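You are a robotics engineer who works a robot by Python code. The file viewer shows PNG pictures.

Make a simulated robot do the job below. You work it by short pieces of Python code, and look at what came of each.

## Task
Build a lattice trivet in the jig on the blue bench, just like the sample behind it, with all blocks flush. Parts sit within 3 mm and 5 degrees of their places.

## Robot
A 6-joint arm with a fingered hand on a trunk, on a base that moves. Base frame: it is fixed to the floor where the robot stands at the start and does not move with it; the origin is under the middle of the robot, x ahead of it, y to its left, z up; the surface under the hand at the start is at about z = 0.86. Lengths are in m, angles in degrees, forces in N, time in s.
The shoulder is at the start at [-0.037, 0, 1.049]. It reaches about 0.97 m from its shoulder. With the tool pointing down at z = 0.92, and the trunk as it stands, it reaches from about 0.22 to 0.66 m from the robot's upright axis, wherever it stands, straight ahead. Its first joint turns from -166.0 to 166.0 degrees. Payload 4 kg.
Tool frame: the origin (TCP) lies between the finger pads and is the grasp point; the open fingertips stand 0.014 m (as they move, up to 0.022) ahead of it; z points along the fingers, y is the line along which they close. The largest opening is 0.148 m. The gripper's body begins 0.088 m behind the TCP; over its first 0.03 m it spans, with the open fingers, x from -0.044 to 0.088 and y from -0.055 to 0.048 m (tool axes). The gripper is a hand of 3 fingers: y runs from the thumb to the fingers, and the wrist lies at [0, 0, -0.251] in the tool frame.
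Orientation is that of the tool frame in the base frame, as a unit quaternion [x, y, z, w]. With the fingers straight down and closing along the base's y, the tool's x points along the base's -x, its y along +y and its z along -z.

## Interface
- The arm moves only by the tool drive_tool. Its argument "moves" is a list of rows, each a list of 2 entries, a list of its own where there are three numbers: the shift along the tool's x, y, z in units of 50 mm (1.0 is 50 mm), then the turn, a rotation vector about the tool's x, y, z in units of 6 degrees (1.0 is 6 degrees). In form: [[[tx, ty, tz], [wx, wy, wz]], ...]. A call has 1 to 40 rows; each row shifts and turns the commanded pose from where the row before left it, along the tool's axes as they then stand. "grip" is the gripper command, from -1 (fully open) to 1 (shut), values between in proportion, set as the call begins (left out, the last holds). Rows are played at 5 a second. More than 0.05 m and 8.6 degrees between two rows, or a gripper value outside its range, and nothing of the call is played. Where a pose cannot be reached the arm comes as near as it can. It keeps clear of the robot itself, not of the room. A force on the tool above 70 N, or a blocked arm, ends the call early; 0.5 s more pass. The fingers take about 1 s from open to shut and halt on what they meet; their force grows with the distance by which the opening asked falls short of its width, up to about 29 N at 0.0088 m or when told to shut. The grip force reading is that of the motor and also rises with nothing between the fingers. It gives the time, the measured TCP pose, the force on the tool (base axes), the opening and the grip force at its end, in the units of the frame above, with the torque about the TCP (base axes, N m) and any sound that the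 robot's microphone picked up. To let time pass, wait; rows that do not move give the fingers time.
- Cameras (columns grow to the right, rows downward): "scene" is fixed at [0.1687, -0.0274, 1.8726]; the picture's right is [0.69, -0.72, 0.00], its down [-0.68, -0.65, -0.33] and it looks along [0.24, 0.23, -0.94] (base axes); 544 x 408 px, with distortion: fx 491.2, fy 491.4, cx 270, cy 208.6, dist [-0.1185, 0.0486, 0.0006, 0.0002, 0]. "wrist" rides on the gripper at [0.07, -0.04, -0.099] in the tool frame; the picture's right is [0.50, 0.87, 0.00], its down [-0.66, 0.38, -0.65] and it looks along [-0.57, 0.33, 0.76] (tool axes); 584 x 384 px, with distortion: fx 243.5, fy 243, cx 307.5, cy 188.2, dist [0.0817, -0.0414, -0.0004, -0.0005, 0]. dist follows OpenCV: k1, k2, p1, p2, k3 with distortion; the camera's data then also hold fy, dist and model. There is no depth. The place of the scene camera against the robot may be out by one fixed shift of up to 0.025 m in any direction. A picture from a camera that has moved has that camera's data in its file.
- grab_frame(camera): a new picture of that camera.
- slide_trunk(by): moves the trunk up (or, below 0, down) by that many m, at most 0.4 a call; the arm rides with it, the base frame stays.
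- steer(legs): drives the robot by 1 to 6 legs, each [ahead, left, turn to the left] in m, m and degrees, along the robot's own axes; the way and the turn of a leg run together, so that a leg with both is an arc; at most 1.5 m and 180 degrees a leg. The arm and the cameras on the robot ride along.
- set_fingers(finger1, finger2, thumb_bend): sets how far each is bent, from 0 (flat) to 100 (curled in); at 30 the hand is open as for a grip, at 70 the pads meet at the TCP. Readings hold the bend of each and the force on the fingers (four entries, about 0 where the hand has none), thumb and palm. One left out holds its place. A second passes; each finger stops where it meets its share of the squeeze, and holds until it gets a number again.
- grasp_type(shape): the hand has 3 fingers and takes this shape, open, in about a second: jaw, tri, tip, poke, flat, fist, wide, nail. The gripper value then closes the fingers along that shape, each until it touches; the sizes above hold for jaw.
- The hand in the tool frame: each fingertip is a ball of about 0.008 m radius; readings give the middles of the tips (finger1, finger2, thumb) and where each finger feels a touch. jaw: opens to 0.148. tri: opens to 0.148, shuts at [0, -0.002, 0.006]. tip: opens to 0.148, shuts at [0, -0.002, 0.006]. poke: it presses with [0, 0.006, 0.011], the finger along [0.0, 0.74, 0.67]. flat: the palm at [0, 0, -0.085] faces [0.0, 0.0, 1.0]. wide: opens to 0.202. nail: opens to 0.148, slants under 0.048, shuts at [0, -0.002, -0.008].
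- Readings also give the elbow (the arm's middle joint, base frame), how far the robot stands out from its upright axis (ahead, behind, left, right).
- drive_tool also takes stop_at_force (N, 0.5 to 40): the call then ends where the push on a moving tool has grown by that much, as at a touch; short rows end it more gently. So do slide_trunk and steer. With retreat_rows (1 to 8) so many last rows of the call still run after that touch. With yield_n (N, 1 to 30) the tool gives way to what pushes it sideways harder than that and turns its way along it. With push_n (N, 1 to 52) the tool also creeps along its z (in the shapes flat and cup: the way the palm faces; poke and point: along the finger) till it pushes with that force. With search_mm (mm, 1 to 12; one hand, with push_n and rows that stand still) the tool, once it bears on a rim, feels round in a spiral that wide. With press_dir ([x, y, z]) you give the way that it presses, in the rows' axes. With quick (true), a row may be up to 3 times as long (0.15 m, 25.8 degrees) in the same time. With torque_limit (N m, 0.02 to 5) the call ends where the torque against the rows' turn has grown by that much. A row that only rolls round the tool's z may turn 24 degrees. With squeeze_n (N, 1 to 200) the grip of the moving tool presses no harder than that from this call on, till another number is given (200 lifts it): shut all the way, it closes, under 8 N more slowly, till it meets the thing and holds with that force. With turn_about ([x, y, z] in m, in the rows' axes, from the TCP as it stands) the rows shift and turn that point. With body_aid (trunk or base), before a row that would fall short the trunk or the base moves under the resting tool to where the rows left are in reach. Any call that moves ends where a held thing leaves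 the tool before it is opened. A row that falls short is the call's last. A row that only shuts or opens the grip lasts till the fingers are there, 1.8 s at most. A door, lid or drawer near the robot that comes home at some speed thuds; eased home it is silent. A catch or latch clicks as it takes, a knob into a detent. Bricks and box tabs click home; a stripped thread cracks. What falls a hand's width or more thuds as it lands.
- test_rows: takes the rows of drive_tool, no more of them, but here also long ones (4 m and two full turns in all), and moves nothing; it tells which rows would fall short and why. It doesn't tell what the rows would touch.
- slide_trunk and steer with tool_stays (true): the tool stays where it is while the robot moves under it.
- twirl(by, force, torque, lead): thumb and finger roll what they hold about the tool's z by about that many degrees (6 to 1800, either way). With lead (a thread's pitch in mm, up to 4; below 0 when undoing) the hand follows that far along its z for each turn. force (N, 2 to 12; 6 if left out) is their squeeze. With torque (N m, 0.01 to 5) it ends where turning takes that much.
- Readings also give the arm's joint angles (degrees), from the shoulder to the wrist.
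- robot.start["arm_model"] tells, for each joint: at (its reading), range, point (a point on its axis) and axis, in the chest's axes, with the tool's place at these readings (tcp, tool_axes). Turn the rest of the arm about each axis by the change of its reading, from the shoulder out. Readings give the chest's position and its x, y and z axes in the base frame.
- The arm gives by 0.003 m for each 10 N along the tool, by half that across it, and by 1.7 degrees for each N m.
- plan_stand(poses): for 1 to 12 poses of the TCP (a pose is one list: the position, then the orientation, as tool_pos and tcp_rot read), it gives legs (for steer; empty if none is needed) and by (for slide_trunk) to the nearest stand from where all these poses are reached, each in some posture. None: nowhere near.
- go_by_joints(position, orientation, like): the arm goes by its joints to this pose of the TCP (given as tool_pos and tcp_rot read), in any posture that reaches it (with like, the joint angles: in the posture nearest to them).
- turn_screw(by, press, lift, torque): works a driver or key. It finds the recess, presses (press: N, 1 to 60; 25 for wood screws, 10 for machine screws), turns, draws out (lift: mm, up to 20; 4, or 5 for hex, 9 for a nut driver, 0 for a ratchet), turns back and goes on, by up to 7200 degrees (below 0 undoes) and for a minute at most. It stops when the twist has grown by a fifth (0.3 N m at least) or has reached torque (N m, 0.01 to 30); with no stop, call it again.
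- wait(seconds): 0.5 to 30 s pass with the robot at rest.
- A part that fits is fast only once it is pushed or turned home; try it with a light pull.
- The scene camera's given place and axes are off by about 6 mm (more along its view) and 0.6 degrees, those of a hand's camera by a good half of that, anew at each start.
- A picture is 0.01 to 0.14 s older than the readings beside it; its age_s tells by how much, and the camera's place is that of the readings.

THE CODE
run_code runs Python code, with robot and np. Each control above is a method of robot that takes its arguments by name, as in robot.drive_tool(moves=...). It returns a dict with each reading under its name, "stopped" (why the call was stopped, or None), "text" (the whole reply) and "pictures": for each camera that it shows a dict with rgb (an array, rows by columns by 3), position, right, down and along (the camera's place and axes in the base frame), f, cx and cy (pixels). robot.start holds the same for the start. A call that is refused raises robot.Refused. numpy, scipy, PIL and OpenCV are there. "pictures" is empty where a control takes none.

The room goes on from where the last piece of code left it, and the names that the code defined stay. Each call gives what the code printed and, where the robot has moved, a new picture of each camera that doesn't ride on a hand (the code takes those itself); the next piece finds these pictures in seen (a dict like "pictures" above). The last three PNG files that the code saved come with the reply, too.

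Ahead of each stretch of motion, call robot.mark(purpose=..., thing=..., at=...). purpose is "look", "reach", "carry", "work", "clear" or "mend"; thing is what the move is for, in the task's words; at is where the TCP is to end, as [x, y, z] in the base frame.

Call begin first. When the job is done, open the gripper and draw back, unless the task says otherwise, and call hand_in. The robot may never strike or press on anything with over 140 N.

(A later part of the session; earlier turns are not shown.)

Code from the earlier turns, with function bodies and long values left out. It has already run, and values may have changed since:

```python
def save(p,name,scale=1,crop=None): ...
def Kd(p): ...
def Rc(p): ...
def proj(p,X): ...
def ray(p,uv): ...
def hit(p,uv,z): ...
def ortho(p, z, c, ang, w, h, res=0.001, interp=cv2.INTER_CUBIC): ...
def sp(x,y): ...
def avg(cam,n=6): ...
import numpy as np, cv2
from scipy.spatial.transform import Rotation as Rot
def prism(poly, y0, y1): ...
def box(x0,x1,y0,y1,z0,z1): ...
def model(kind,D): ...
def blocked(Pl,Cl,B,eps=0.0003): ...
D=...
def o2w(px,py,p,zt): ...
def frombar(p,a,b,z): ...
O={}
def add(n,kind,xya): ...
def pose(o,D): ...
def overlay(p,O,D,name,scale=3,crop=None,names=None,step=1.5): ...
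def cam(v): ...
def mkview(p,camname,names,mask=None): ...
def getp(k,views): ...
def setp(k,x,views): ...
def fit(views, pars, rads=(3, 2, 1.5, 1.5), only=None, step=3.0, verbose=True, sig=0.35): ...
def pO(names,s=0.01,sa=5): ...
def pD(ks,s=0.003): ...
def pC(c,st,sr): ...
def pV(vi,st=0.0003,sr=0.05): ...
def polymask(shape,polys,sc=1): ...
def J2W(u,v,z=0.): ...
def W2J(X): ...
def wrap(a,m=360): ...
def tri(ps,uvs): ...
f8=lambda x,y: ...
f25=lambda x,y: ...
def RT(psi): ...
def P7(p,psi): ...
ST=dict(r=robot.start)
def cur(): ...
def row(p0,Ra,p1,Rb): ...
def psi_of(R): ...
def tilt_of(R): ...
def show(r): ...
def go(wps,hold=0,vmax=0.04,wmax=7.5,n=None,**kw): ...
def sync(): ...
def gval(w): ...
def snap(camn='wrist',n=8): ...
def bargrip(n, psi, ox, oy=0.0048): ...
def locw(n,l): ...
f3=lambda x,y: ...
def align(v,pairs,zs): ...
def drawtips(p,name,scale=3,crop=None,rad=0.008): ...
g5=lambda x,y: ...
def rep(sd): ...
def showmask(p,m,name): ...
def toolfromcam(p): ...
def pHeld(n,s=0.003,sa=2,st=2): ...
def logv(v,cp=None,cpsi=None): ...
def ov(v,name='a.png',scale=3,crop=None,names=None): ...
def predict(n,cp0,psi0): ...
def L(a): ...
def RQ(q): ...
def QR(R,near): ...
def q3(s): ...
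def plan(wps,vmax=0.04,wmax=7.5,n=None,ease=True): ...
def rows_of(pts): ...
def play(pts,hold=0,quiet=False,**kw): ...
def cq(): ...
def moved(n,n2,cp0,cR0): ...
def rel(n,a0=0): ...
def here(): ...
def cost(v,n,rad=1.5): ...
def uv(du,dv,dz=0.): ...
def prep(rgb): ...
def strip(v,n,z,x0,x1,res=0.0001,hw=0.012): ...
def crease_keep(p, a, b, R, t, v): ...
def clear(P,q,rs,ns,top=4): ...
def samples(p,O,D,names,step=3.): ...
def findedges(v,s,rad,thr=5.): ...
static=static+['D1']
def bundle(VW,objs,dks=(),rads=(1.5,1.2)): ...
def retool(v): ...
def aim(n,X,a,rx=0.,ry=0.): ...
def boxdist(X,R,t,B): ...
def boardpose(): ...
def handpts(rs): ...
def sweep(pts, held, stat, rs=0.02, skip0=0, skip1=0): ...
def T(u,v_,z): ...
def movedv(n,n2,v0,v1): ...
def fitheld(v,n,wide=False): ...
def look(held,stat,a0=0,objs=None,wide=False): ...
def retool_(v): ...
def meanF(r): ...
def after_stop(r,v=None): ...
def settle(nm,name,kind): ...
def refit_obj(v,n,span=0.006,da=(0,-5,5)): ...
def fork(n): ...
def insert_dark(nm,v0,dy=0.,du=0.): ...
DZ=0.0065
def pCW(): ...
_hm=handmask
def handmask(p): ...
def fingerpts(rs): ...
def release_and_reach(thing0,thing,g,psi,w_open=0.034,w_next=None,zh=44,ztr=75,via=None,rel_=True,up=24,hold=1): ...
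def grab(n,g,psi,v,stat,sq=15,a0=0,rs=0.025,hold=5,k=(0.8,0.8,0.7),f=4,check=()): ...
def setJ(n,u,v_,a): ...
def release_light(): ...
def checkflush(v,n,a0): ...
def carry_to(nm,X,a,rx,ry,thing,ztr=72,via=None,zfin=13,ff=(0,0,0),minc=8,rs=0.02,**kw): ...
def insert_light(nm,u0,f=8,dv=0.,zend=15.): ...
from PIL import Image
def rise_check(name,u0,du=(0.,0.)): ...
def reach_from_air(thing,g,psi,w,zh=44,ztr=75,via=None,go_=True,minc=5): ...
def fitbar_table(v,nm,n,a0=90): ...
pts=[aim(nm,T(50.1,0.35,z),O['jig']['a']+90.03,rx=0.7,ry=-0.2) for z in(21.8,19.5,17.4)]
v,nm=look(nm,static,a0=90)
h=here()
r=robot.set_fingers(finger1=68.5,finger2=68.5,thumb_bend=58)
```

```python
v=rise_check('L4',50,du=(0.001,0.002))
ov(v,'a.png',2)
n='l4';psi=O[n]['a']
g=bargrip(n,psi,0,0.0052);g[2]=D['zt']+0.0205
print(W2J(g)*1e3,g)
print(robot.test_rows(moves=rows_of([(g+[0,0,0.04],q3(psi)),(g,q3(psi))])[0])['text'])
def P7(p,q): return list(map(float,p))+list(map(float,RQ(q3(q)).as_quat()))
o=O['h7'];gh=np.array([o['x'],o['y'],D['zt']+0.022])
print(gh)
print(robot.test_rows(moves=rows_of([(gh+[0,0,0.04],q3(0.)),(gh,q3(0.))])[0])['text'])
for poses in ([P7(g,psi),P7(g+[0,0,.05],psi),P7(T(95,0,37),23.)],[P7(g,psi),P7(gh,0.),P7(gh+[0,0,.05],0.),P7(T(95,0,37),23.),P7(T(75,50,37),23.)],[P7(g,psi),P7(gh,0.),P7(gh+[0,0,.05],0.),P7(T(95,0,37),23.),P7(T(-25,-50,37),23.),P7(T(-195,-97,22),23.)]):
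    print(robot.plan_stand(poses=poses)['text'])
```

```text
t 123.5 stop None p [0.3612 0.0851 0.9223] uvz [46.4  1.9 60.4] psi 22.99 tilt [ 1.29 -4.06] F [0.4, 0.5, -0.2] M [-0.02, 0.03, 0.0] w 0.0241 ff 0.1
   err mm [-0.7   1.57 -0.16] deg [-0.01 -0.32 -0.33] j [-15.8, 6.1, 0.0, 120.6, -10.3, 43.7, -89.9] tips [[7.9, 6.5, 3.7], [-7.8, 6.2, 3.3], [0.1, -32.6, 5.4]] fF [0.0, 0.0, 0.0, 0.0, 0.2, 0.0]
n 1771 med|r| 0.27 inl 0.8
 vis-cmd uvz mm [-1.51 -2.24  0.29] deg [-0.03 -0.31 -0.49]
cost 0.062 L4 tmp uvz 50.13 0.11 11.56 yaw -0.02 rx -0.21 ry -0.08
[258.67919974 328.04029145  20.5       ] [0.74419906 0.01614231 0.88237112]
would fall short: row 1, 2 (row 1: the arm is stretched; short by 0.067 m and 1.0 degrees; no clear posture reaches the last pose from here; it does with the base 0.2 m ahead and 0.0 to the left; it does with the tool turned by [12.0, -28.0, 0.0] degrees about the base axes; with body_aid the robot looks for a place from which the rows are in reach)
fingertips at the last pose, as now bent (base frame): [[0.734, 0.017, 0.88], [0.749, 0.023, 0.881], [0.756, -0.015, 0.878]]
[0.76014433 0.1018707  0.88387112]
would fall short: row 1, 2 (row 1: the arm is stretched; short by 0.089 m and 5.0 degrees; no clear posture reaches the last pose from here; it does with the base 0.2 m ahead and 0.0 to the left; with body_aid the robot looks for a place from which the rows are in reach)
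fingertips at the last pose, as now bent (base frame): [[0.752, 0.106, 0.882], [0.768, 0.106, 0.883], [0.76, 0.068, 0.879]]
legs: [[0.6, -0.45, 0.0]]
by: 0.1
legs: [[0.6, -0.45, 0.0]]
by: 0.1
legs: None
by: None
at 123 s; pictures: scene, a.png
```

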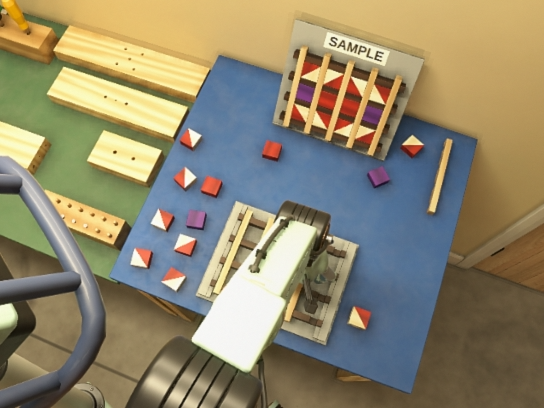

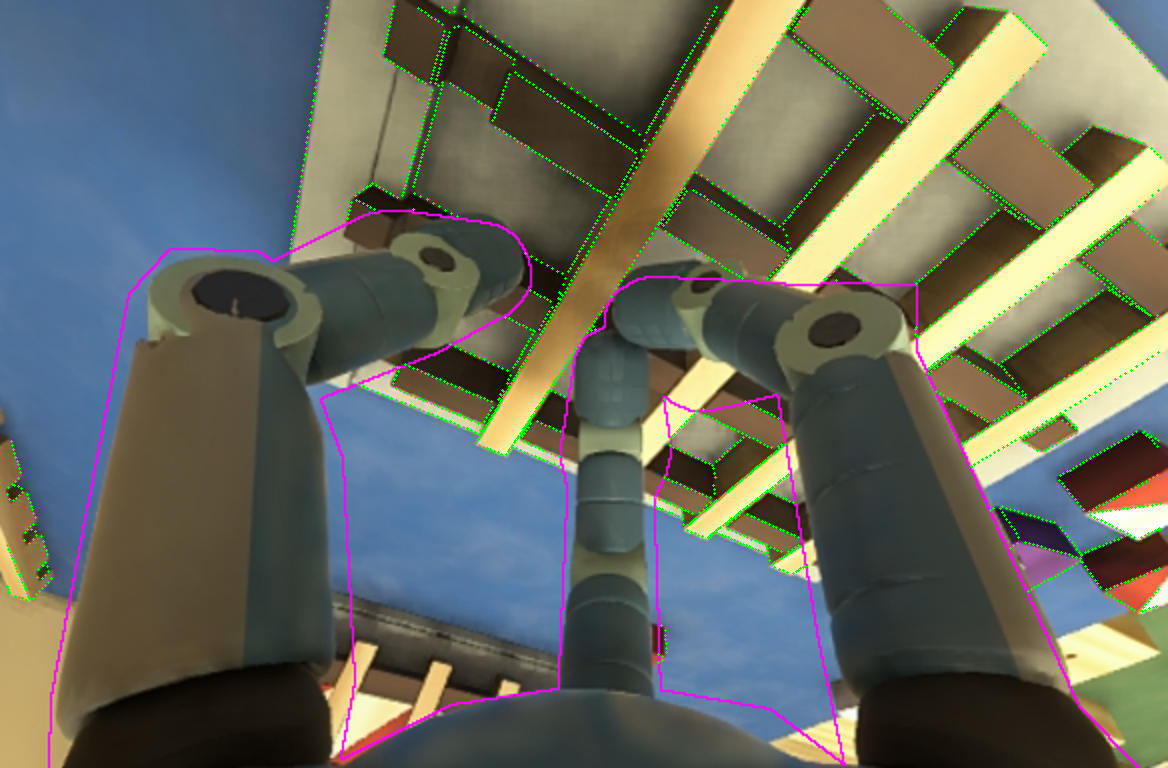

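```python
ja=O['jig']['a']
def blockgrip(n,psi,yc=0.001,z=0.0211):
    o=O[n];return np.array([o['x'],o['y'],D['zt']+z])-RT(psi).apply([0,yc,0])
def handclear(P,q,rs,names):
    H=handpts(rs);X=RQ(q3(q)).apply(H[:,:3])+P
    obs={n:(*pose(O[n],D),model(O[n]['kind'],D)[1]) for n in names};obs['board']=boardpose()
    return sorted([(round(float((boxdist(X,R,t,B)-H[:,3]).min())*1e3,1),n) for n,(R,t,B) in obs.items()])[:3]
for n in ['r2','r1','p1','h1','h2','h3','h4','h5','h6']:
    rel(n)
    for k in range(4):
        psi=(O[n]['a']+90*k+200)%360-200
        g=blockgrip(n,psi)
        print('    psi %.0f'%psi,handclear(g,psi,0.035,[m for m in static if m!=n]))
print([l for l in ST['r']['text'].split('\n') if 'stands' in l])
```

```text
r2 uvz -109.44 250.68 0.00 yaw -86.46 rx 0 ry 0
    psi -154 [(12.3, 'board'), (95.5, 'jig'), (103.1, 'L2')]
    psi -64 [(26.2, 'board'), (86.8, 'jig'), (92.3, 'L2')]
    psi 26 [(16.7, 'board'), (78.8, 'r1'), (92.6, 'jig')]
    psi 116 [(7.5, 'board'), (84.3, 'r1'), (110.2, 'jig')]
r1 uvz -202.41 121.37 0.00 yaw -89.41 rx 0 ry 0
    psi -157 [(-5.6, 'h2'), (19.6, 'p1'), (36.8, 'jig')]
    psi -67 [(4.1, 'h2'), (14.9, 'p1'), (35.1, 'jig')]
    psi 23 [(20.3, 'jig'), (23.7, 'p1'), (24.2, 'h2')]
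    psi 113 [(6.1, 'h2'), (23.0, 'jig'), (36.6, 'D1')]
p1 uvz -203.35 39.17 0.00 yaw -79.23 rx 0 ry 0
    psi -146 [(2.1, 'h3'), (5.0, 'h4'), (19.0, 'r1')]
    psi -56 [(-3.8, 'h4'), (16.0, 'h3'), (27.7, 'jig')]
    psi 34 [(-0.9, 'h4'), (19.1, 'jig'), (26.3, 'r1')]
    psi 124 [(11.1, 'h3'), (13.5, 'h4'), (16.4, 'r1')]
h1 uvz -292.68 211.62 0.00 yaw 169.83 rx 0 ry 0
    psi 103 [(38.5, 'h2'), (50.9, 'r1'), (118.6, 'r2')]
    psi -167 [(25.4, 'h2'), (58.0, 'r1'), (112.2, 'p1')]
    psi -77 [(31.3, 'h2'), (75.9, 'r1'), (109.3, 'r2')]
    psi 13 [(49.9, 'h2'), (62.3, 'r1'), (109.8, 'r2')]
h2 uvz -264.20 117.52 0.00 yaw 157.54 rx 0 ry 0
    psi 90 [(16.4, 'r1'), (27.9, 'p1'), (37.3, 'h1')]
    psi -180 [(6.2, 'r1'), (34.5, 'p1'), (38.3, 'h3')]
    psi -90 [(-1.2, 'r1'), (34.9, 'h1'), (38.7, 'h3')]
    psi 0 [(0.1, 'r1'), (26.8, 'h1'), (39.0, 'p1')]
h3 uvz -270.33 12.32 0.00 yaw -3.45 rx 0 ry 0
    psi -71 [(8.0, 'p1'), (23.8, 'h5'), (26.6, 'h4')]
    psi 19 [(7.5, 'p1'), (8.8, 'h4'), (34.1, 'h5')]
    psi 109 [(9.4, 'h4'), (24.2, 'p1'), (33.6, 'h2')]
    psi -161 [(18.1, 'p1'), (25.2, 'h4'), (28.5, 'h5')]
h4 uvz -201.98 -20.84 0.00 yaw -87.49 rx 0 ry 0
    psi -155 [(3.1, 'p1'), (11.5, 'h3'), (17.5, 'h6')]
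    psi -65 [(8.0, 'h6'), (9.0, 'h3'), (19.7, 'p1')]
    psi 25 [(-0.2, 'p1'), (14.2, 'h6'), (17.2, 'jig')]
    psi 115 [(-4.6, 'p1'), (22.1, 'jig'), (24.1, 'h5')]
h5 uvz -276.90 -80.26 0.00 yaw 10.96 rx 0 ry 0
    psi -56 [(23.3, 'h4'), (34.4, 'h6'), (39.9, 'h3')]
    psi 34 [(20.5, 'h6'), (28.8, 'h4'), (38.2, 'h3')]
    psi 124 [(19.4, 'h6'), (26.7, 'h3'), (47.3, 'h4')]
    psi -146 [(28.0, 'h3'), (28.2, 'h6'), (37.0, 'h4')]
h6 uvz -194.06 -96.12 0.00 yaw 79.07 rx 0 ry 0
    psi 12 [(10.6, 'jig'), (12.4, 'h4'), (28.5, 'D4')]
    psi 102 [(10.8, 'h4'), (19.9, 'h5'), (20.7, 'jig')]
    psi -168 [(15.0, 'h5'), (22.9, 'h4'), (23.6, 'jig')]
    psi -78 [(12.9, 'jig'), (23.3, 'D4'), (23.6, 'h4')]
['stands out: [0.412, 0.309, 0.344, 0.26]']
at 123 s; pictures: none, as the robot has not moved
```

```python
def psi_near(n,p0):
    a=O[n]['a'];return a+90*round((p0-a)/90)
n='r2';psi=psi_near(n,23);g=blockgrip(n,psi)
r=reach_from_air('red block',g,psi,0.054,zh=44,ztr=74)
if r:
    v,_=look(None,static,objs=[n]);ov(v,'a.png',2)
```

```text
10 [(13.4, 'D2', 0), (14.1, 'D3', 0), (14.2, 'r2', 9), (17.1, 'L4', 0)]
t 126.0 stop None p [0.5305 0.326  0.9066] uvz [-109.8  251.4   44.7] psi 26.24 tilt [0.22 0.05] F [-0.1, 0.5, -0.2] M [-0.01, 0.0, 0.0] w 0.0533 ff 0.0
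   err mm [0.07 1.54 0.73] deg [ 0.05 -0.22 -0.15] j [-31.1, 43.1, 0.0, 59.6, -5.9, 68.3, -83.4] tips [[29.6, 16.7, 6.5], [-30.6, 18.0, 6.0], [-0.6, -34.7, 6.3]] fF [0.0, 0.0, 0.0, 0.1, 0.0, 0.0]
n 196 med|r| 0.251 inl 0.88
 vis-cmd uvz mm [0.49 0.58 1.61] deg [-0.12 -0.38 -0.21]
r2 uvz -109.37 250.72 0.00 yaw -86.66 rx 0 ry 0
at 126 s; pictures: scene, a.png
```

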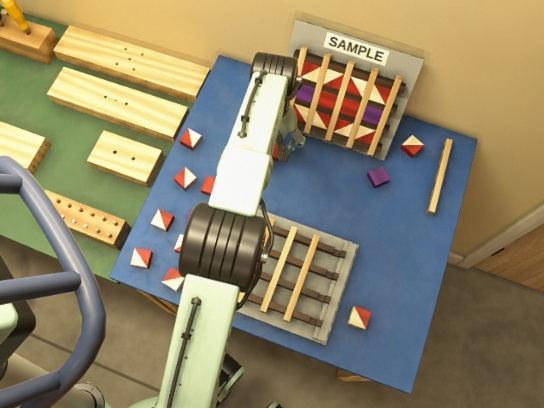

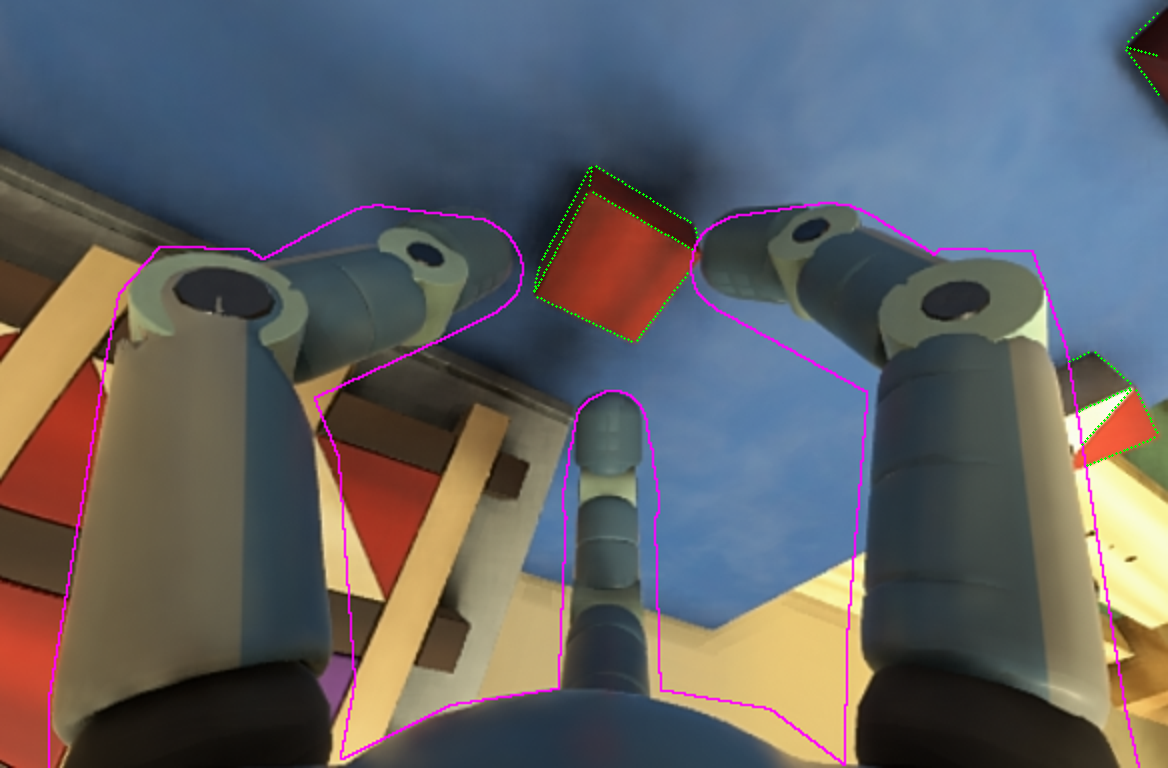

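```python
g=blockgrip(n,psi)
a0=90*round(wrap(O[n]['a']-ja)/90)
v,nm=grab(n,g,psi,v,static,sq=8,a0=a0,rs=0.035,hold=4,k=(0.7,0.7,0.7))
ov(v,'a.png',3,crop=(150,30,450,280))
```

```text
clear [(4.3, 'r2', 1), (78.9, 'r1', 0), (92.7, 'jig', 0)]
t 127.4 stop None p [0.5299 0.3246 0.8846] uvz [-108.8  250.3   22.7] psi 26.24 tilt [0.22 0.05] F [-0.4, 0.0, -0.6] M [0.02, -0.01, 0.0] w 0.0533 ff 0.1
   err mm [-0.09  0.04  2.75] deg [ 0.05 -0.22 -0.15] j [-30.9, 44.2, 0.0, 61.3, -5.9, 65.4, -83.3] tips [[29.6, 16.7, 6.5], [-30.6, 18.0, 6.0], [-0.6, -34.7, 6.3]] fF [0.0, 0.0, 0.1, 0.1, 0.0, 0.0]
t 129.5 stop None p [0.5299 0.3247 0.8844] uvz [-108.9  250.4   22.5] psi 26.24 tilt [0.33 0.08] F [0.2, 0.0, -0.5] M [0.05, 0.01, 0.01] w 0.0339 ff 8.0
   err mm [-0.09  0.14  2.55] deg [ 0.08 -0.33 -0.15] j [-30.9, 44.2, 0.0, 61.4, -5.9, 65.4, -83.3] tips [[22.7, 12.1, 4.3], [-22.5, 10.9, 4.6], [0.5, -17.9, 3.6]] fF [8.2, 7.8, 0.0, 0.0, 1.6, 0.0]
['mean force: [-0.01, -0.1, 0.09]', 'touch: [[0.0179, 0.0124, 0.0051], [-0.0191, 0.012, 0.0072], [-0.0003, -0.0119, 0.0044]]']
n 82 med|r| 0.126 inl 0.95
 vis-cmd uvz mm [-0.11  0.33  1.37] deg [-0.02 -0.33 -0.13]
 cost 0.071 r2h_40 uvz -114.51 252.50 0.01 yaw 2.34 rx 2.91 ry -0.79
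 in hand [-2.   5.6 21.3]
at 130 s; pictures: scene, a.png
```

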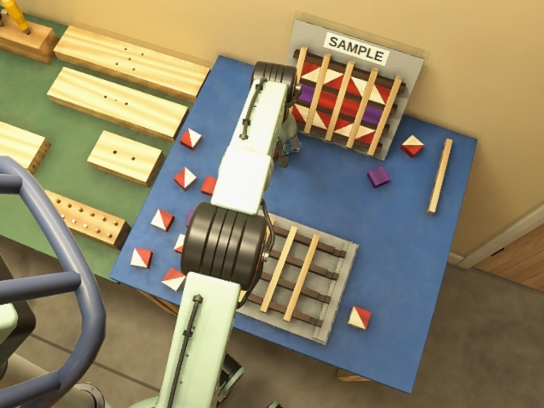

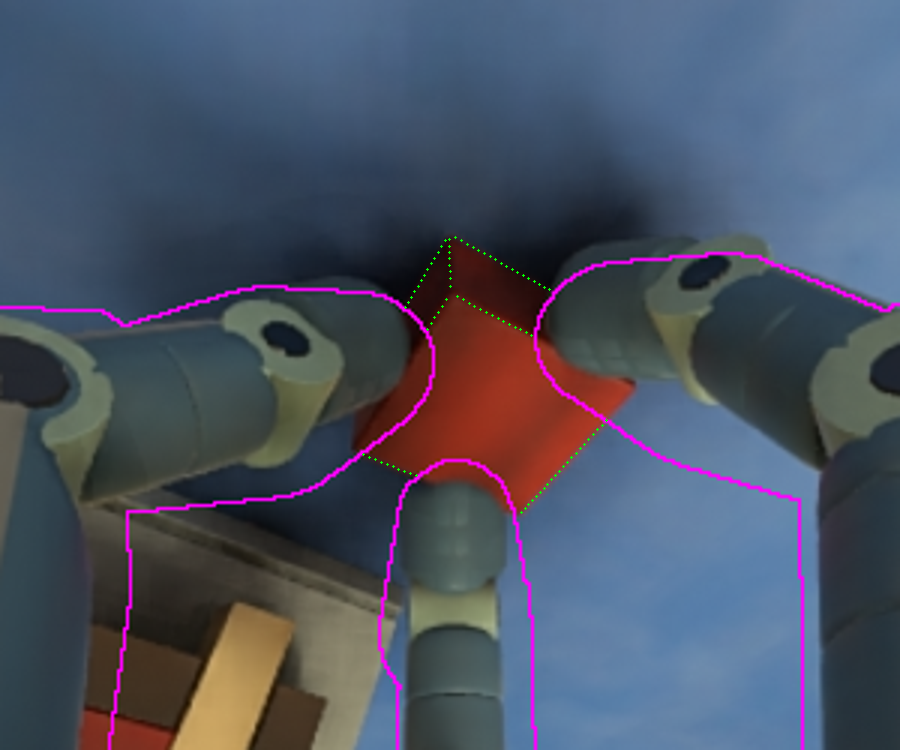

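```python
print(v.keys())
im=cam(v)['rgb'] if isinstance(cam(v),dict) else None
Image.fromarray(im).crop((230,80,380,230)).resize((900,900),Image.BICUBIC).point(lambda x:255*(x/255)**0.6).save('a.png')
```

```text
(p, camname, names, mask=None)
dict_keys(['raw', 'cam', 'names', 'd', 'mask', 'img', 'cp', 'cR', 'tv', 'Rv', 'err', 'gam'])
at 130 s; pictures: a.png
```

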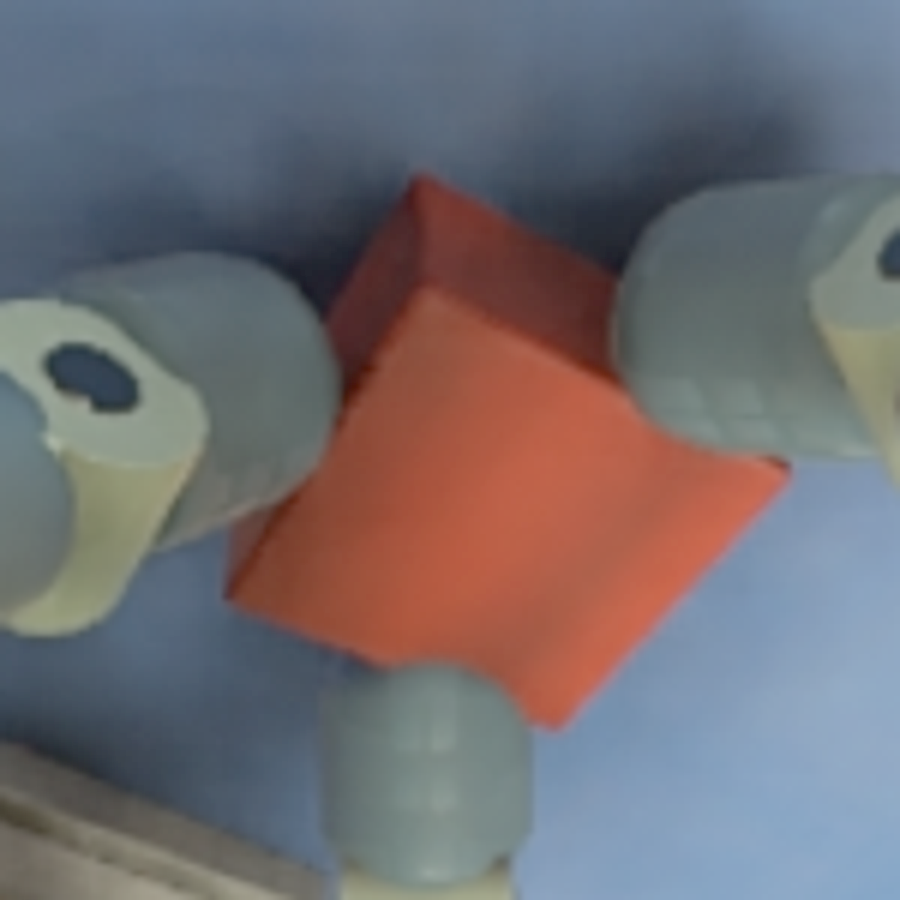

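```python
_hm_old=handmask
MS=dict(out=(0.0028,0.0022,0.0038))
def handmask(p):
    q=dict(p);q['rd']=dict(p['rd']);t=np.array(p['rd']['fingertips'])-[0,0,DZ]
    if MS.get('on'):
        t=t+np.array([[.866,.5,0],[-.866,.5,0],[0,-1,0]])*np.array(MS['out'])[:,None]
    q['rd']['fingertips']=t.tolist();return _hm(q)
MS['on']=True
v['mask']=handmask(v['raw'])
b=dict(O[nm])
for st in (0.7,2,5):
    O[nm]=dict(b,rx=0.,ry=0.)
    fit([v],pHeld(nm,0.002,2,st),rads=(2.5,2,1.5,1.2,1.2),only=[nm],verbose=False,step=1.5);print(round(cost(v,nm,1.2),3),end=' ');rel(nm,a0)
    o=O[nm];Ro,to=pose(o,D);print(' in hand',np.round(v['Rv'].inv().apply(to-v['tv'])*1e3,1))
print(DZ)
ov(v,'a.png',6,crop=(230,80,380,230))
```

```text
0.147 r2h_40 uvz -114.78 252.62 0.08 yaw 2.61 rx 0.77 ry -0.67
 in hand [-2.1  5.9 21.3]
0.126 r2h_40 uvz -114.47 252.51 0.05 yaw 2.15 rx 2.99 ry -0.86
 in hand [-2.   5.6 21.3]
0.133 r2h_40 uvz -114.42 252.46 0.08 yaw 2.23 rx 3.26 ry -0.91
 in hand [-2.   5.5 21.3]
0.0065
at 130 s; pictures: a.png
```

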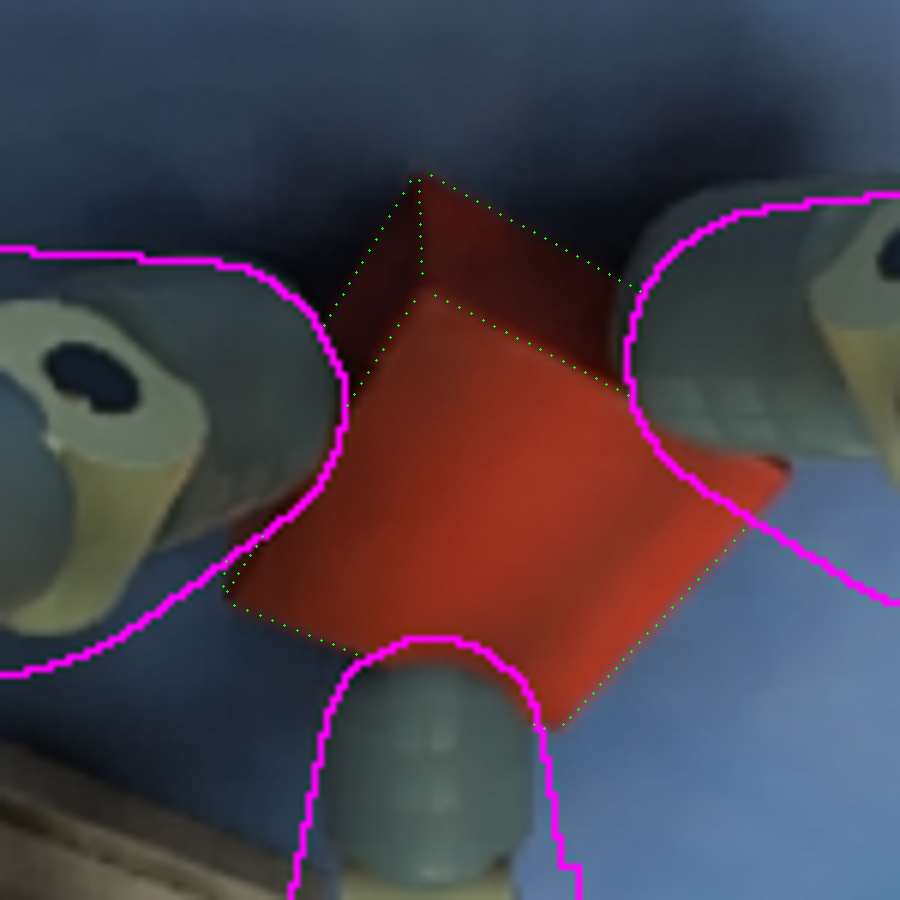

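```python
def Rblock(yaw,tu,tv):
    return Rot.from_euler('z',O['jig']['a'],degrees=True)*Rot.from_rotvec(np.radians([-tv,tu,0]))*Rot.from_euler('z',yaw,degrees=True)
def aimB(nm,u,v_,z,yaw,tu,tv):
    e=Rblock(yaw,tu,tv).as_euler('xyz',degrees=True)
    return aim(nm,T(u,v_,z),e[2],e[0],e[1])
def relB(nm,cell,yaw):
    o=O[nm];R,t=pose(o,D);q=W2J(t)*1e3;Rj=Rot.from_euler('z',O['jig']['a'],degrees=True).inv()*Rot.from_matrix(R)
    nz=Rj.apply([0,0,1]);ex=(Rj*Rot.from_euler('z',-yaw,degrees=True)).apply([[1,0,0],[0,1,0]])
    yw=np.degrees((np.arctan2(ex[0,1],ex[0,0])+np.arctan2(-ex[1,0],ex[1,1]))/2)
    out=np.array([q[0]-cell[0],q[1]-cell[1],q[2],yw,np.degrees(nz[0]),np.degrees(nz[1])])
    print(nm,'du %.2f dv %.2f z %.2f yaw %.2f tu %.2f tv %.2f'%tuple(out));return out
def cellc(u,v_):
    Ls=[W2J([O[k]['x'],O[k]['y'],0])[0]*1e3 for k in static if k[0]=='L'];Ds=[W2J([O[k]['x'],O[k]['y'],0])[1]*1e3 for k in static if k[0]=='D']
    return (np.mean([x for x in Ls if abs(x-u)<30]),np.mean([x for x in Ds if abs(x-v_)<30]))
for k in static:
    if k[0] in 'DL': rel(k,90 if k[0]=='L' else 0)
def lead(psi):
    d=Rot.from_euler('z',-O['jig']['a'],degrees=True).apply(RT(psi).apply([1,-1,0]));return np.sign(d[:2])
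def carry_block(nm,cell,yaw,s,thing,v,errp=(0,0,0.8),al=4,**kw):
    e=Rblock(yaw,al*s[0],al*s[1]).as_euler('xyz',degrees=True)
    ff=np.array(W2J(v['tv'])-W2J(v['cp']))*1e3-np.array(errp)
    return carry_to(nm,T(cell[0]-1.5*s[0],cell[1]-1.5*s[1],38.5),e[2],e[0],e[1],thing,ff=ff,rs=0.028,**kw)
cell=cellc(-25,0);yaw=-90;s=lead(23);print(cell,s)
r=carry_block(nm,cell,yaw,s,'red block',v,ztr=74,minc=4)
if r:
    v,nm=look(nm,static,a0=yaw);e=relB(nm,cell,yaw)
    ov(v,'a.png',4,crop=(180,30,430,260))
```

```text
D1 uvz 0.36 75.20 11.78 yaw -0.06 rx 0 ry 0
D2 uvz 0.00 24.94 11.79 yaw 0.01 rx 0 ry 0
D3 uvz 0.02 -25.15 11.79 yaw 0.02 rx 0 ry 0
D4 uvz -0.05 -74.90 11.82 yaw 0.0 rx 0 ry 0
L1 uvz -49.79 0.08 11.82 yaw -0.0 rx 0 ry 0
L2 uvz -99.80 -0.00 11.82 yaw 0.0 rx 0 ry 0
L3 uvz 0.20 -0.00 11.82 yaw 0.0 rx 0 ry 0
L4 uvz 50.20 0.00 11.82 yaw 0.0 rx 0 ry 0
(np.float64(-24.795314260465865), np.float64(-0.10682008541532362)) [ 1. -1.]
10 [(15.0, 'L3', 8), (16.3, 'D2', 8), (16.4, 'D3', 8), (16.6, 'L1', 8)] [26.4  0.   0. ] [24.2  8.6 -1.7]
t 132.2 stop None p [0.3329 0.143  0.9199] uvz [-17.9  -1.7  58. ] psi 24.43 tilt [1.86 8.81] F [-0.1, -0.5, 0.7] M [0.0, -0.03, -0.04] w 0.0339 ff 7.8
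   err mm [ 0.6  -0.19  0.2 ] deg [ 0.25 -0.14 -0.14] j [-17.4, 3.3, 0.0, 126.0, 8.2, 36.8, -103.4] tips [[23.7, 11.0, 4.2], [-22.5, 10.9, 4.6], [0.5, -17.9, 3.6]] fF [7.0, 6.9, 0.0, 0.1, 2.5, 0.0]
n 1749 med|r| 0.281 inl 0.83
 vis-cmd uvz mm [-0.32 -0.08  0.96] deg [ 0.34 -0.19 -0.23]
 cost 0.144 r2h_41 uvz -26.70 1.41 38.35 yaw 1.11 rx -2.32 ry 3.83
 in hand [-1.9  5.3 21.6]
r2h_41 du -1.90 dv 1.51 z 38.35 yaw 1.18 tu 2.39 tv -3.78
at 132 s; pictures: scene, a.png
```

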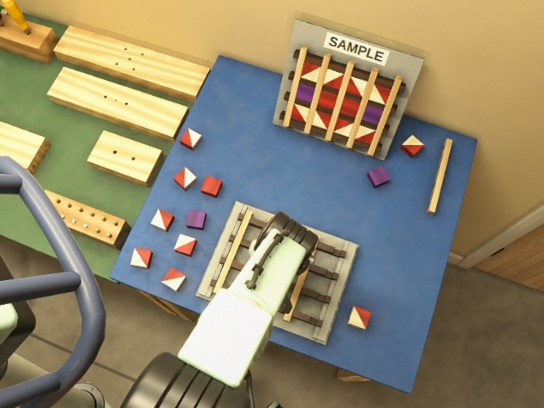

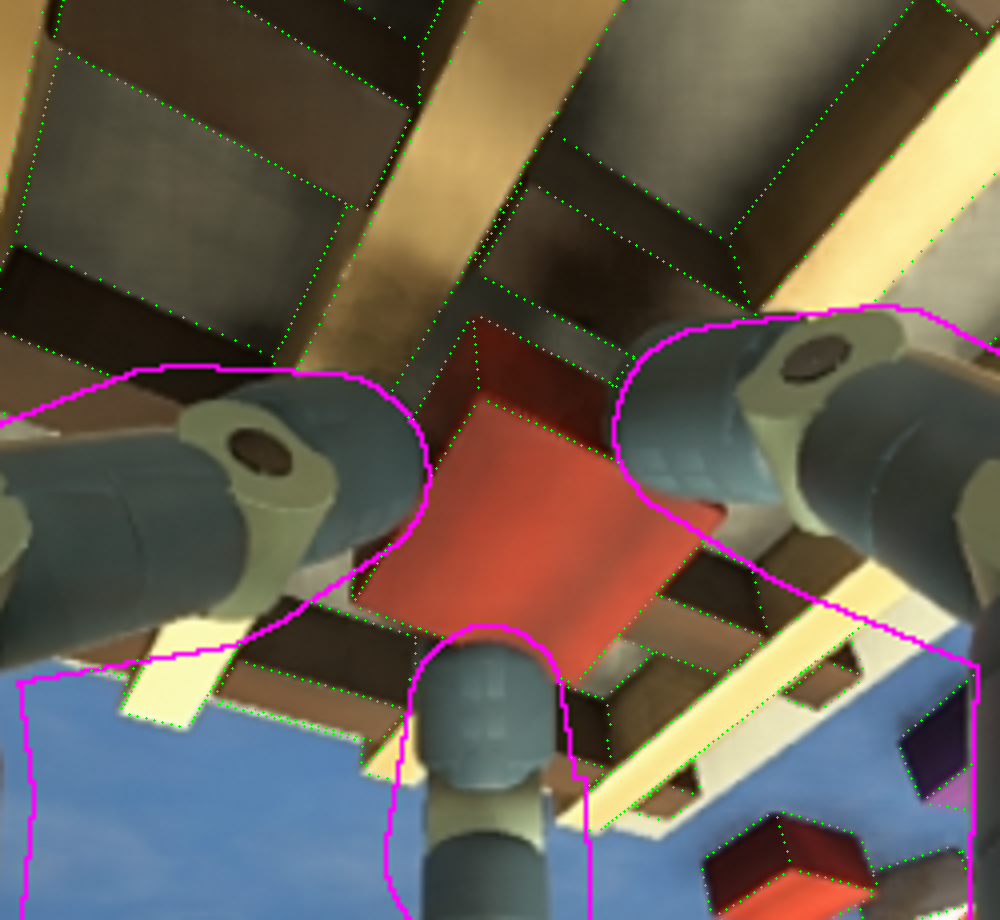

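```python
def finefit(v,nm,st=4):
    fit([v],pHeld(nm,0.002,3,st),rads=(1.5,1.2,1.2),only=[nm],verbose=False,step=1.5);print('cost',round(cost(v,nm,1.2),3),end=' ')
finefit(v,nm);e=relB(nm,cell,yaw)
def stepB(nm,c,al,z,dyaw=0.): return aimB(nm,cell[0]+c*s[0],cell[1]+c*s[1],z,yaw+dyaw,al*s[0],al*s[1])
pts=[stepB(nm,-1.4,4,35.5),stepB(nm,-1.2,4,33.0),stepB(nm,0.0,4,32.5),stepB(nm,0.8,4,32.0)]
r=play(pts,hold=1,stop_at_force=5)
v,nm=look(nm,static,a0=yaw);finefit(v,nm);e=relB(nm,cell,yaw)
ov(v,'a.png',5,crop=(210,60,410,240))
```

```text
cost 0.144 r2h_41 du -1.86 dv 1.48 z 38.36 yaw 1.22 tu 2.29 tv -3.75
t 133.5 stop None p [0.3323 0.1404 0.9129] uvz [-15.8  -3.3  51. ] psi 23.07 tilt [ 1.84 10.61] F [0.4, 0.9, -0.2] M [0.04, 0.0, 0.02] w 0.0333 ff 7.8
   err mm [ 1.08  1.12 -0.16] deg [ 0.4  -0.4  -0.42] j [-15.6, 3.8, 0.0, 127.1, 12.2, 35.3, -107.2] tips [[23.8, 11.7, 4.7], [-22.6, 11.1, 6.4], [0.5, -17.9, 3.6]] fF [7.6, 7.9, 0.0, 0.0, 2.1, 0.0]
n 1714 med|r| 0.307 inl 0.78
 vis-cmd uvz mm [-0.44  0.52  0.28] deg [ 0.38 -0.38 -0.36]
 cost 0.151 r2h_42 uvz -24.70 0.05 31.29 yaw -0.26 rx -3.92 ry 4.2
 in hand [-2.1  5.8 21.7]
cost 0.152 r2h_42 du 0.13 dv 0.15 z 31.33 yaw -0.16 tu 3.89 tv -4.23
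at 134 s; pictures: scene, a.png
```

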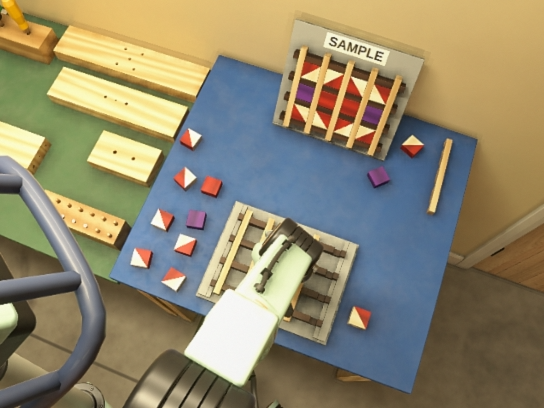

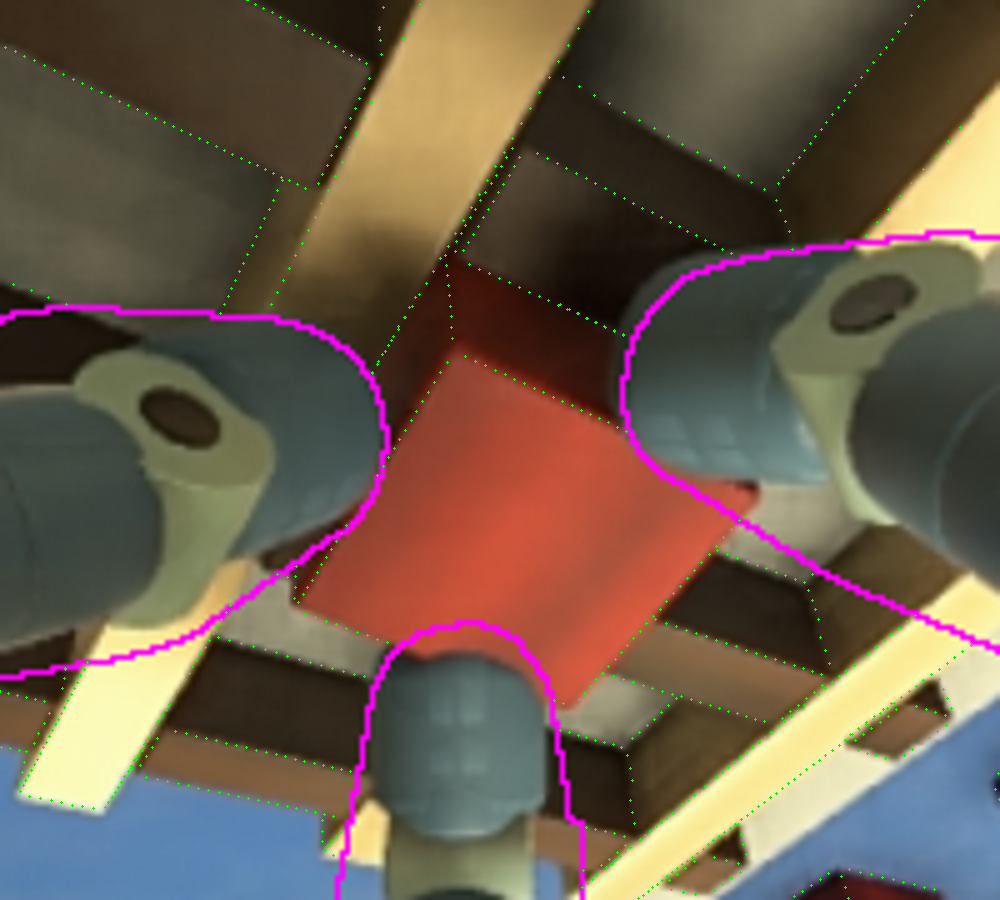

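```python
pts=[stepB(nm,0.45,3.2,29.8),stepB(nm,0.4,2.2,28.2),stepB(nm,0.25,1.2,26.5),stepB(nm,0.15,0.5,25.0)]
r=play(pts,hold=1,stop_at_force=5)
v,nm=look(nm,static,a0=yaw);finefit(v,nm);e=relB(nm,cell,yaw)
print([l for l in r['text'].split('\n') if 'touch' in l or 'bend' in l])
ov(v,'a.png',5,crop=(210,60,410,240))
```

```text
t 134.9 stop None p [0.3317 0.1412 0.9076] uvz [-16.7  -3.5  45.7] psi 22.84 tilt [-0.32  5.66] F [1.9, 1.0, 0.5] M [0.01, -0.03, 0.0] w 0.0327 ff 7.8
   err mm [-0.03  0.44  0.07] deg [-0.03 -0.41 -0.28] j [-18.5, 5.9, 0.0, 124.5, 3.7, 38.3, -97.4] tips [[22.3, 11.2, 5.3], [-22.5, 11.4, 6.0], [0.5, -17.9, 3.6]] fF [6.9, 9.0, 0.0, 0.1, 1.4, 0.1]
n 1831 med|r| 0.332 inl 0.79
 vis-cmd uvz mm [-0.11 -0.26  0.22] deg [ 0.06 -0.46 -0.4 ]
 cost 0.112 r2h_43 uvz -24.86 -0.61 25.11 yaw 0.66 rx -1.01 ry 0.22
 in hand [-2.6  6.5 21.6]
cost 0.11 r2h_43 du -0.25 dv -0.23 z 24.90 yaw 0.60 tu 1.27 tv -0.39
['bend: [61.0, 61.0, 63.0]', 'touch: [[0.0171, 0.0118, 0.0057], [-0.0184, 0.0115, 0.0075], [-0.0001, -0.0107, 0.0039]]']
at 135 s; pictures: scene, a.png
```

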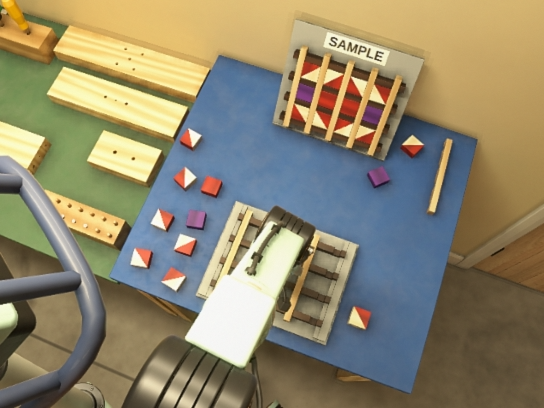

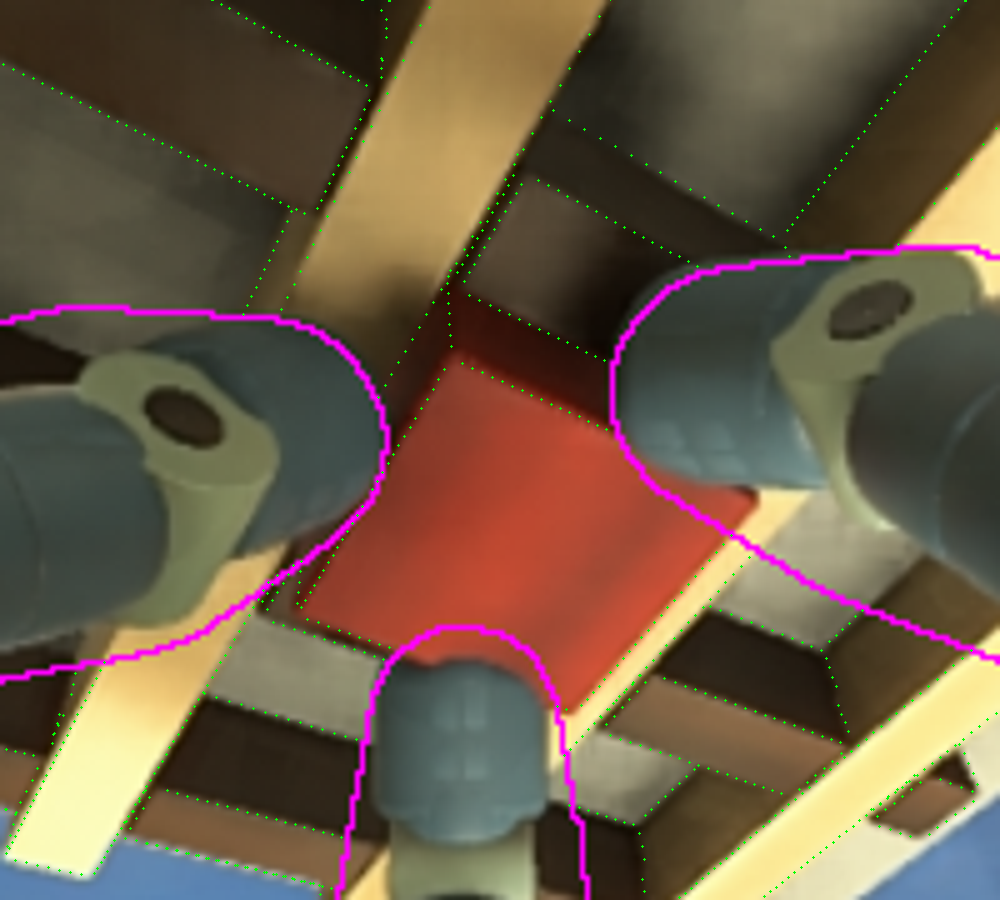

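```python
def release_block(name,kind,cell,yaw,thing,toward=None,w=0.054):
    h=here();q=cq();d=np.zeros(2)
    if toward is not None:
        d=(W2J(toward)-W2J(h[0]))[:2];d=d/np.linalg.norm(d)*0.004
    robot.mark(purpose='clear',thing=thing,at=L(h[0]+uv(d[0],d[1],0.02)))
    q0=np.array([q[0],0,0])
    r=play([(h[0]+[0,0,0.0008],q),(h[0]+[0,0,0.003],q),(h[0]+[0,0,0.010],q*0.7+q0*0.3),(h[0]+uv(d[0],d[1],0.02),q*0.4+q0*0.6)],grip=gval(w))
    O[name]=dict(kind=kind,x=0,y=0,a=0,dz=D['tp']);setJ(name,cell[0],cell[1],yaw)
    MS['on']=False
    v,_=look(None,static)
    static.append(name);v['names'].append(name)
    return v,checkblock(v,name,cell,yaw)
def checkblock(v,name,cell,yaw):
    res=[];vv=dict(v,names=[m for m in v['names'] if m!=name]+['tmp'])
    for dz in(0,0.002,0.005,0.009,0.013):
        O['tmp']=dict(O[name],rx=0.,ry=0.,dz=D['tp']+dz)
        try:
            fit([vv],pHeld('tmp',0.001,1,2),rads=(2.5,2,1.5,1.2),only=['tmp'],verbose=False,step=2);res.append((cost(vv,'tmp',1.2),dict(O['tmp'])))
        except Exception as e: pass
    res.sort(key=lambda x:x[0]);O['tmp']=res[0][1];print([round(float(c),2) for c,_ in res],end=' ');return relB('tmp',cell,yaw)
print(O['r1']['kind'],O['p1']['kind'],O['h1']['kind'])
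v,e=release_block('B_r2',O['r2']['kind'],cell,yaw,'red block',toward=blockgrip('r1',23))
ov(v,'a.png',4,crop=(180,30,430,260))
```

```text
block block half
t 137.0 stop None p [0.3332 0.1435 0.928 ] uvz [-18.3  -1.3  66.1] psi 22.64 tilt [-0.04  2.56] F [0.9, 0.2, -0.5] M [0.03, -0.01, 0.0] w 0.0532 ff 0.0
   err mm [ 0.69 -1.18  0.47] deg [ 0.29 -0.24 -0.4 ] j [-21.4, 4.3, 0.0, 122.3, -2.0, 42.9, -90.2] tips [[30.3, 16.8, 6.5], [-29.9, 17.4, 5.9], [0.1, -34.8, 6.0]] fF [0.0, 0.0, 0.0, 0.0, 0.0, 0.0]
n 1841 med|r| 0.34 inl 0.77
 vis-cmd uvz mm [ 0.26 -0.73  1.42] deg [ 0.31 -0.28 -0.43]
[0.04, 0.05, 0.05, 0.3, 0.34] tmp du -0.12 dv 0.09 z 13.58 yaw -0.36 tu -1.11 tv -1.06
at 137 s; pictures: scene, a.png
```

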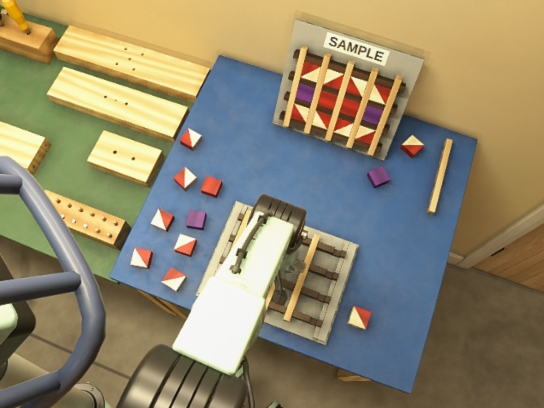

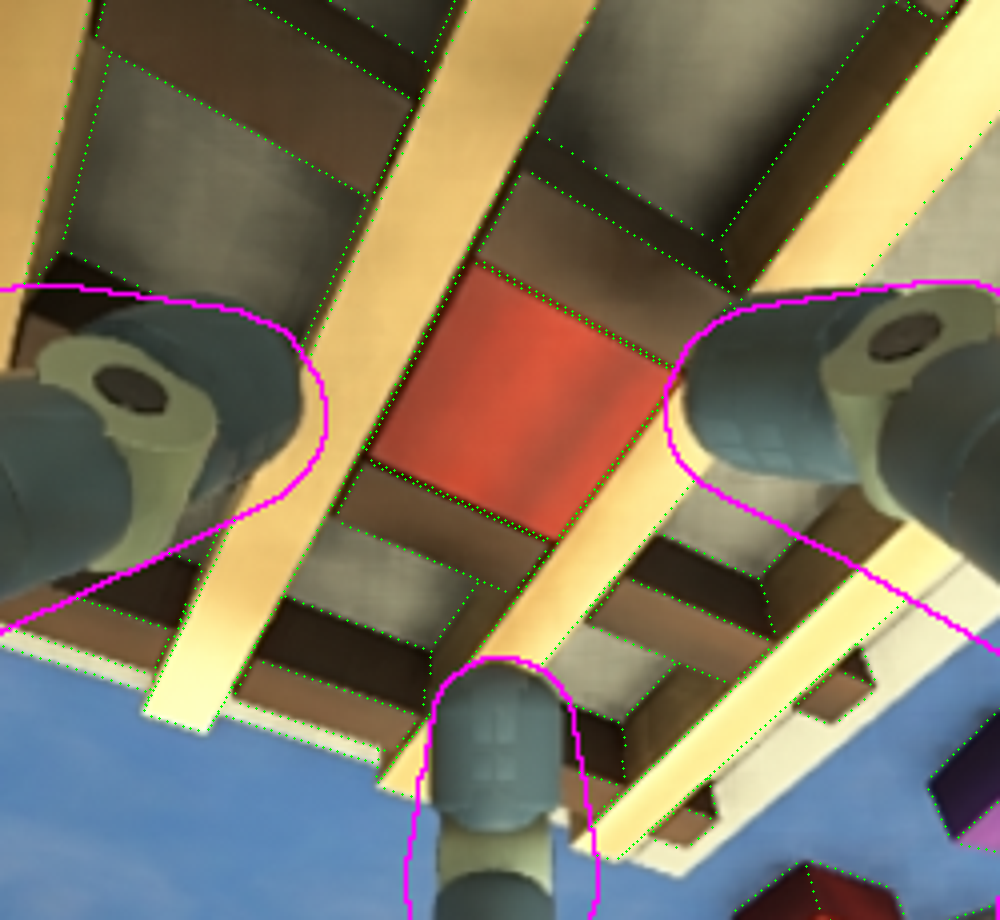

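```python
im=cam(v)['rgb']
Image.fromarray(im).crop((255,80,365,180)).resize((1100,1000),Image.BICUBIC).point(lambda x:255*(x/255)**0.7).save('a.png')
print({k:(round(x,5) if isinstance(x,float) else x) for k,x in D.items()})
```

```text
{'P': 0.05, 'Ld': np.float64(0.2371), 'wd': 0.013, 'hd': np.float64(0.0198), 'nwd': np.float64(0.014), 'ndd': np.float64(0.01016), 'Ll': np.float64(0.18687), 'wl': np.float64(0.01279), 'hl': np.float64(0.01965), 'nwl': np.float64(0.01408), 'ndl': np.float64(0.01025), 'sb': np.float64(0.03588), 'hb': np.float64(0.01958), 'ja': np.float64(0.13975), 'jb': np.float64(0.10935), 'tp': np.float64(0.01182), 'tr': np.float64(0.02036), 'tt': np.float64(0.02031), 'xi': np.float64(0.11919), 'xt': np.float64(0.10988), 'sw': np.float64(0.01419), 'yt': 0.104, 'zt': np.float64(0.86187), 'jo': 0.134, 'cw': np.float64(0.00072), 'ch': 0.001}
at 137 s; pictures: a.png
```

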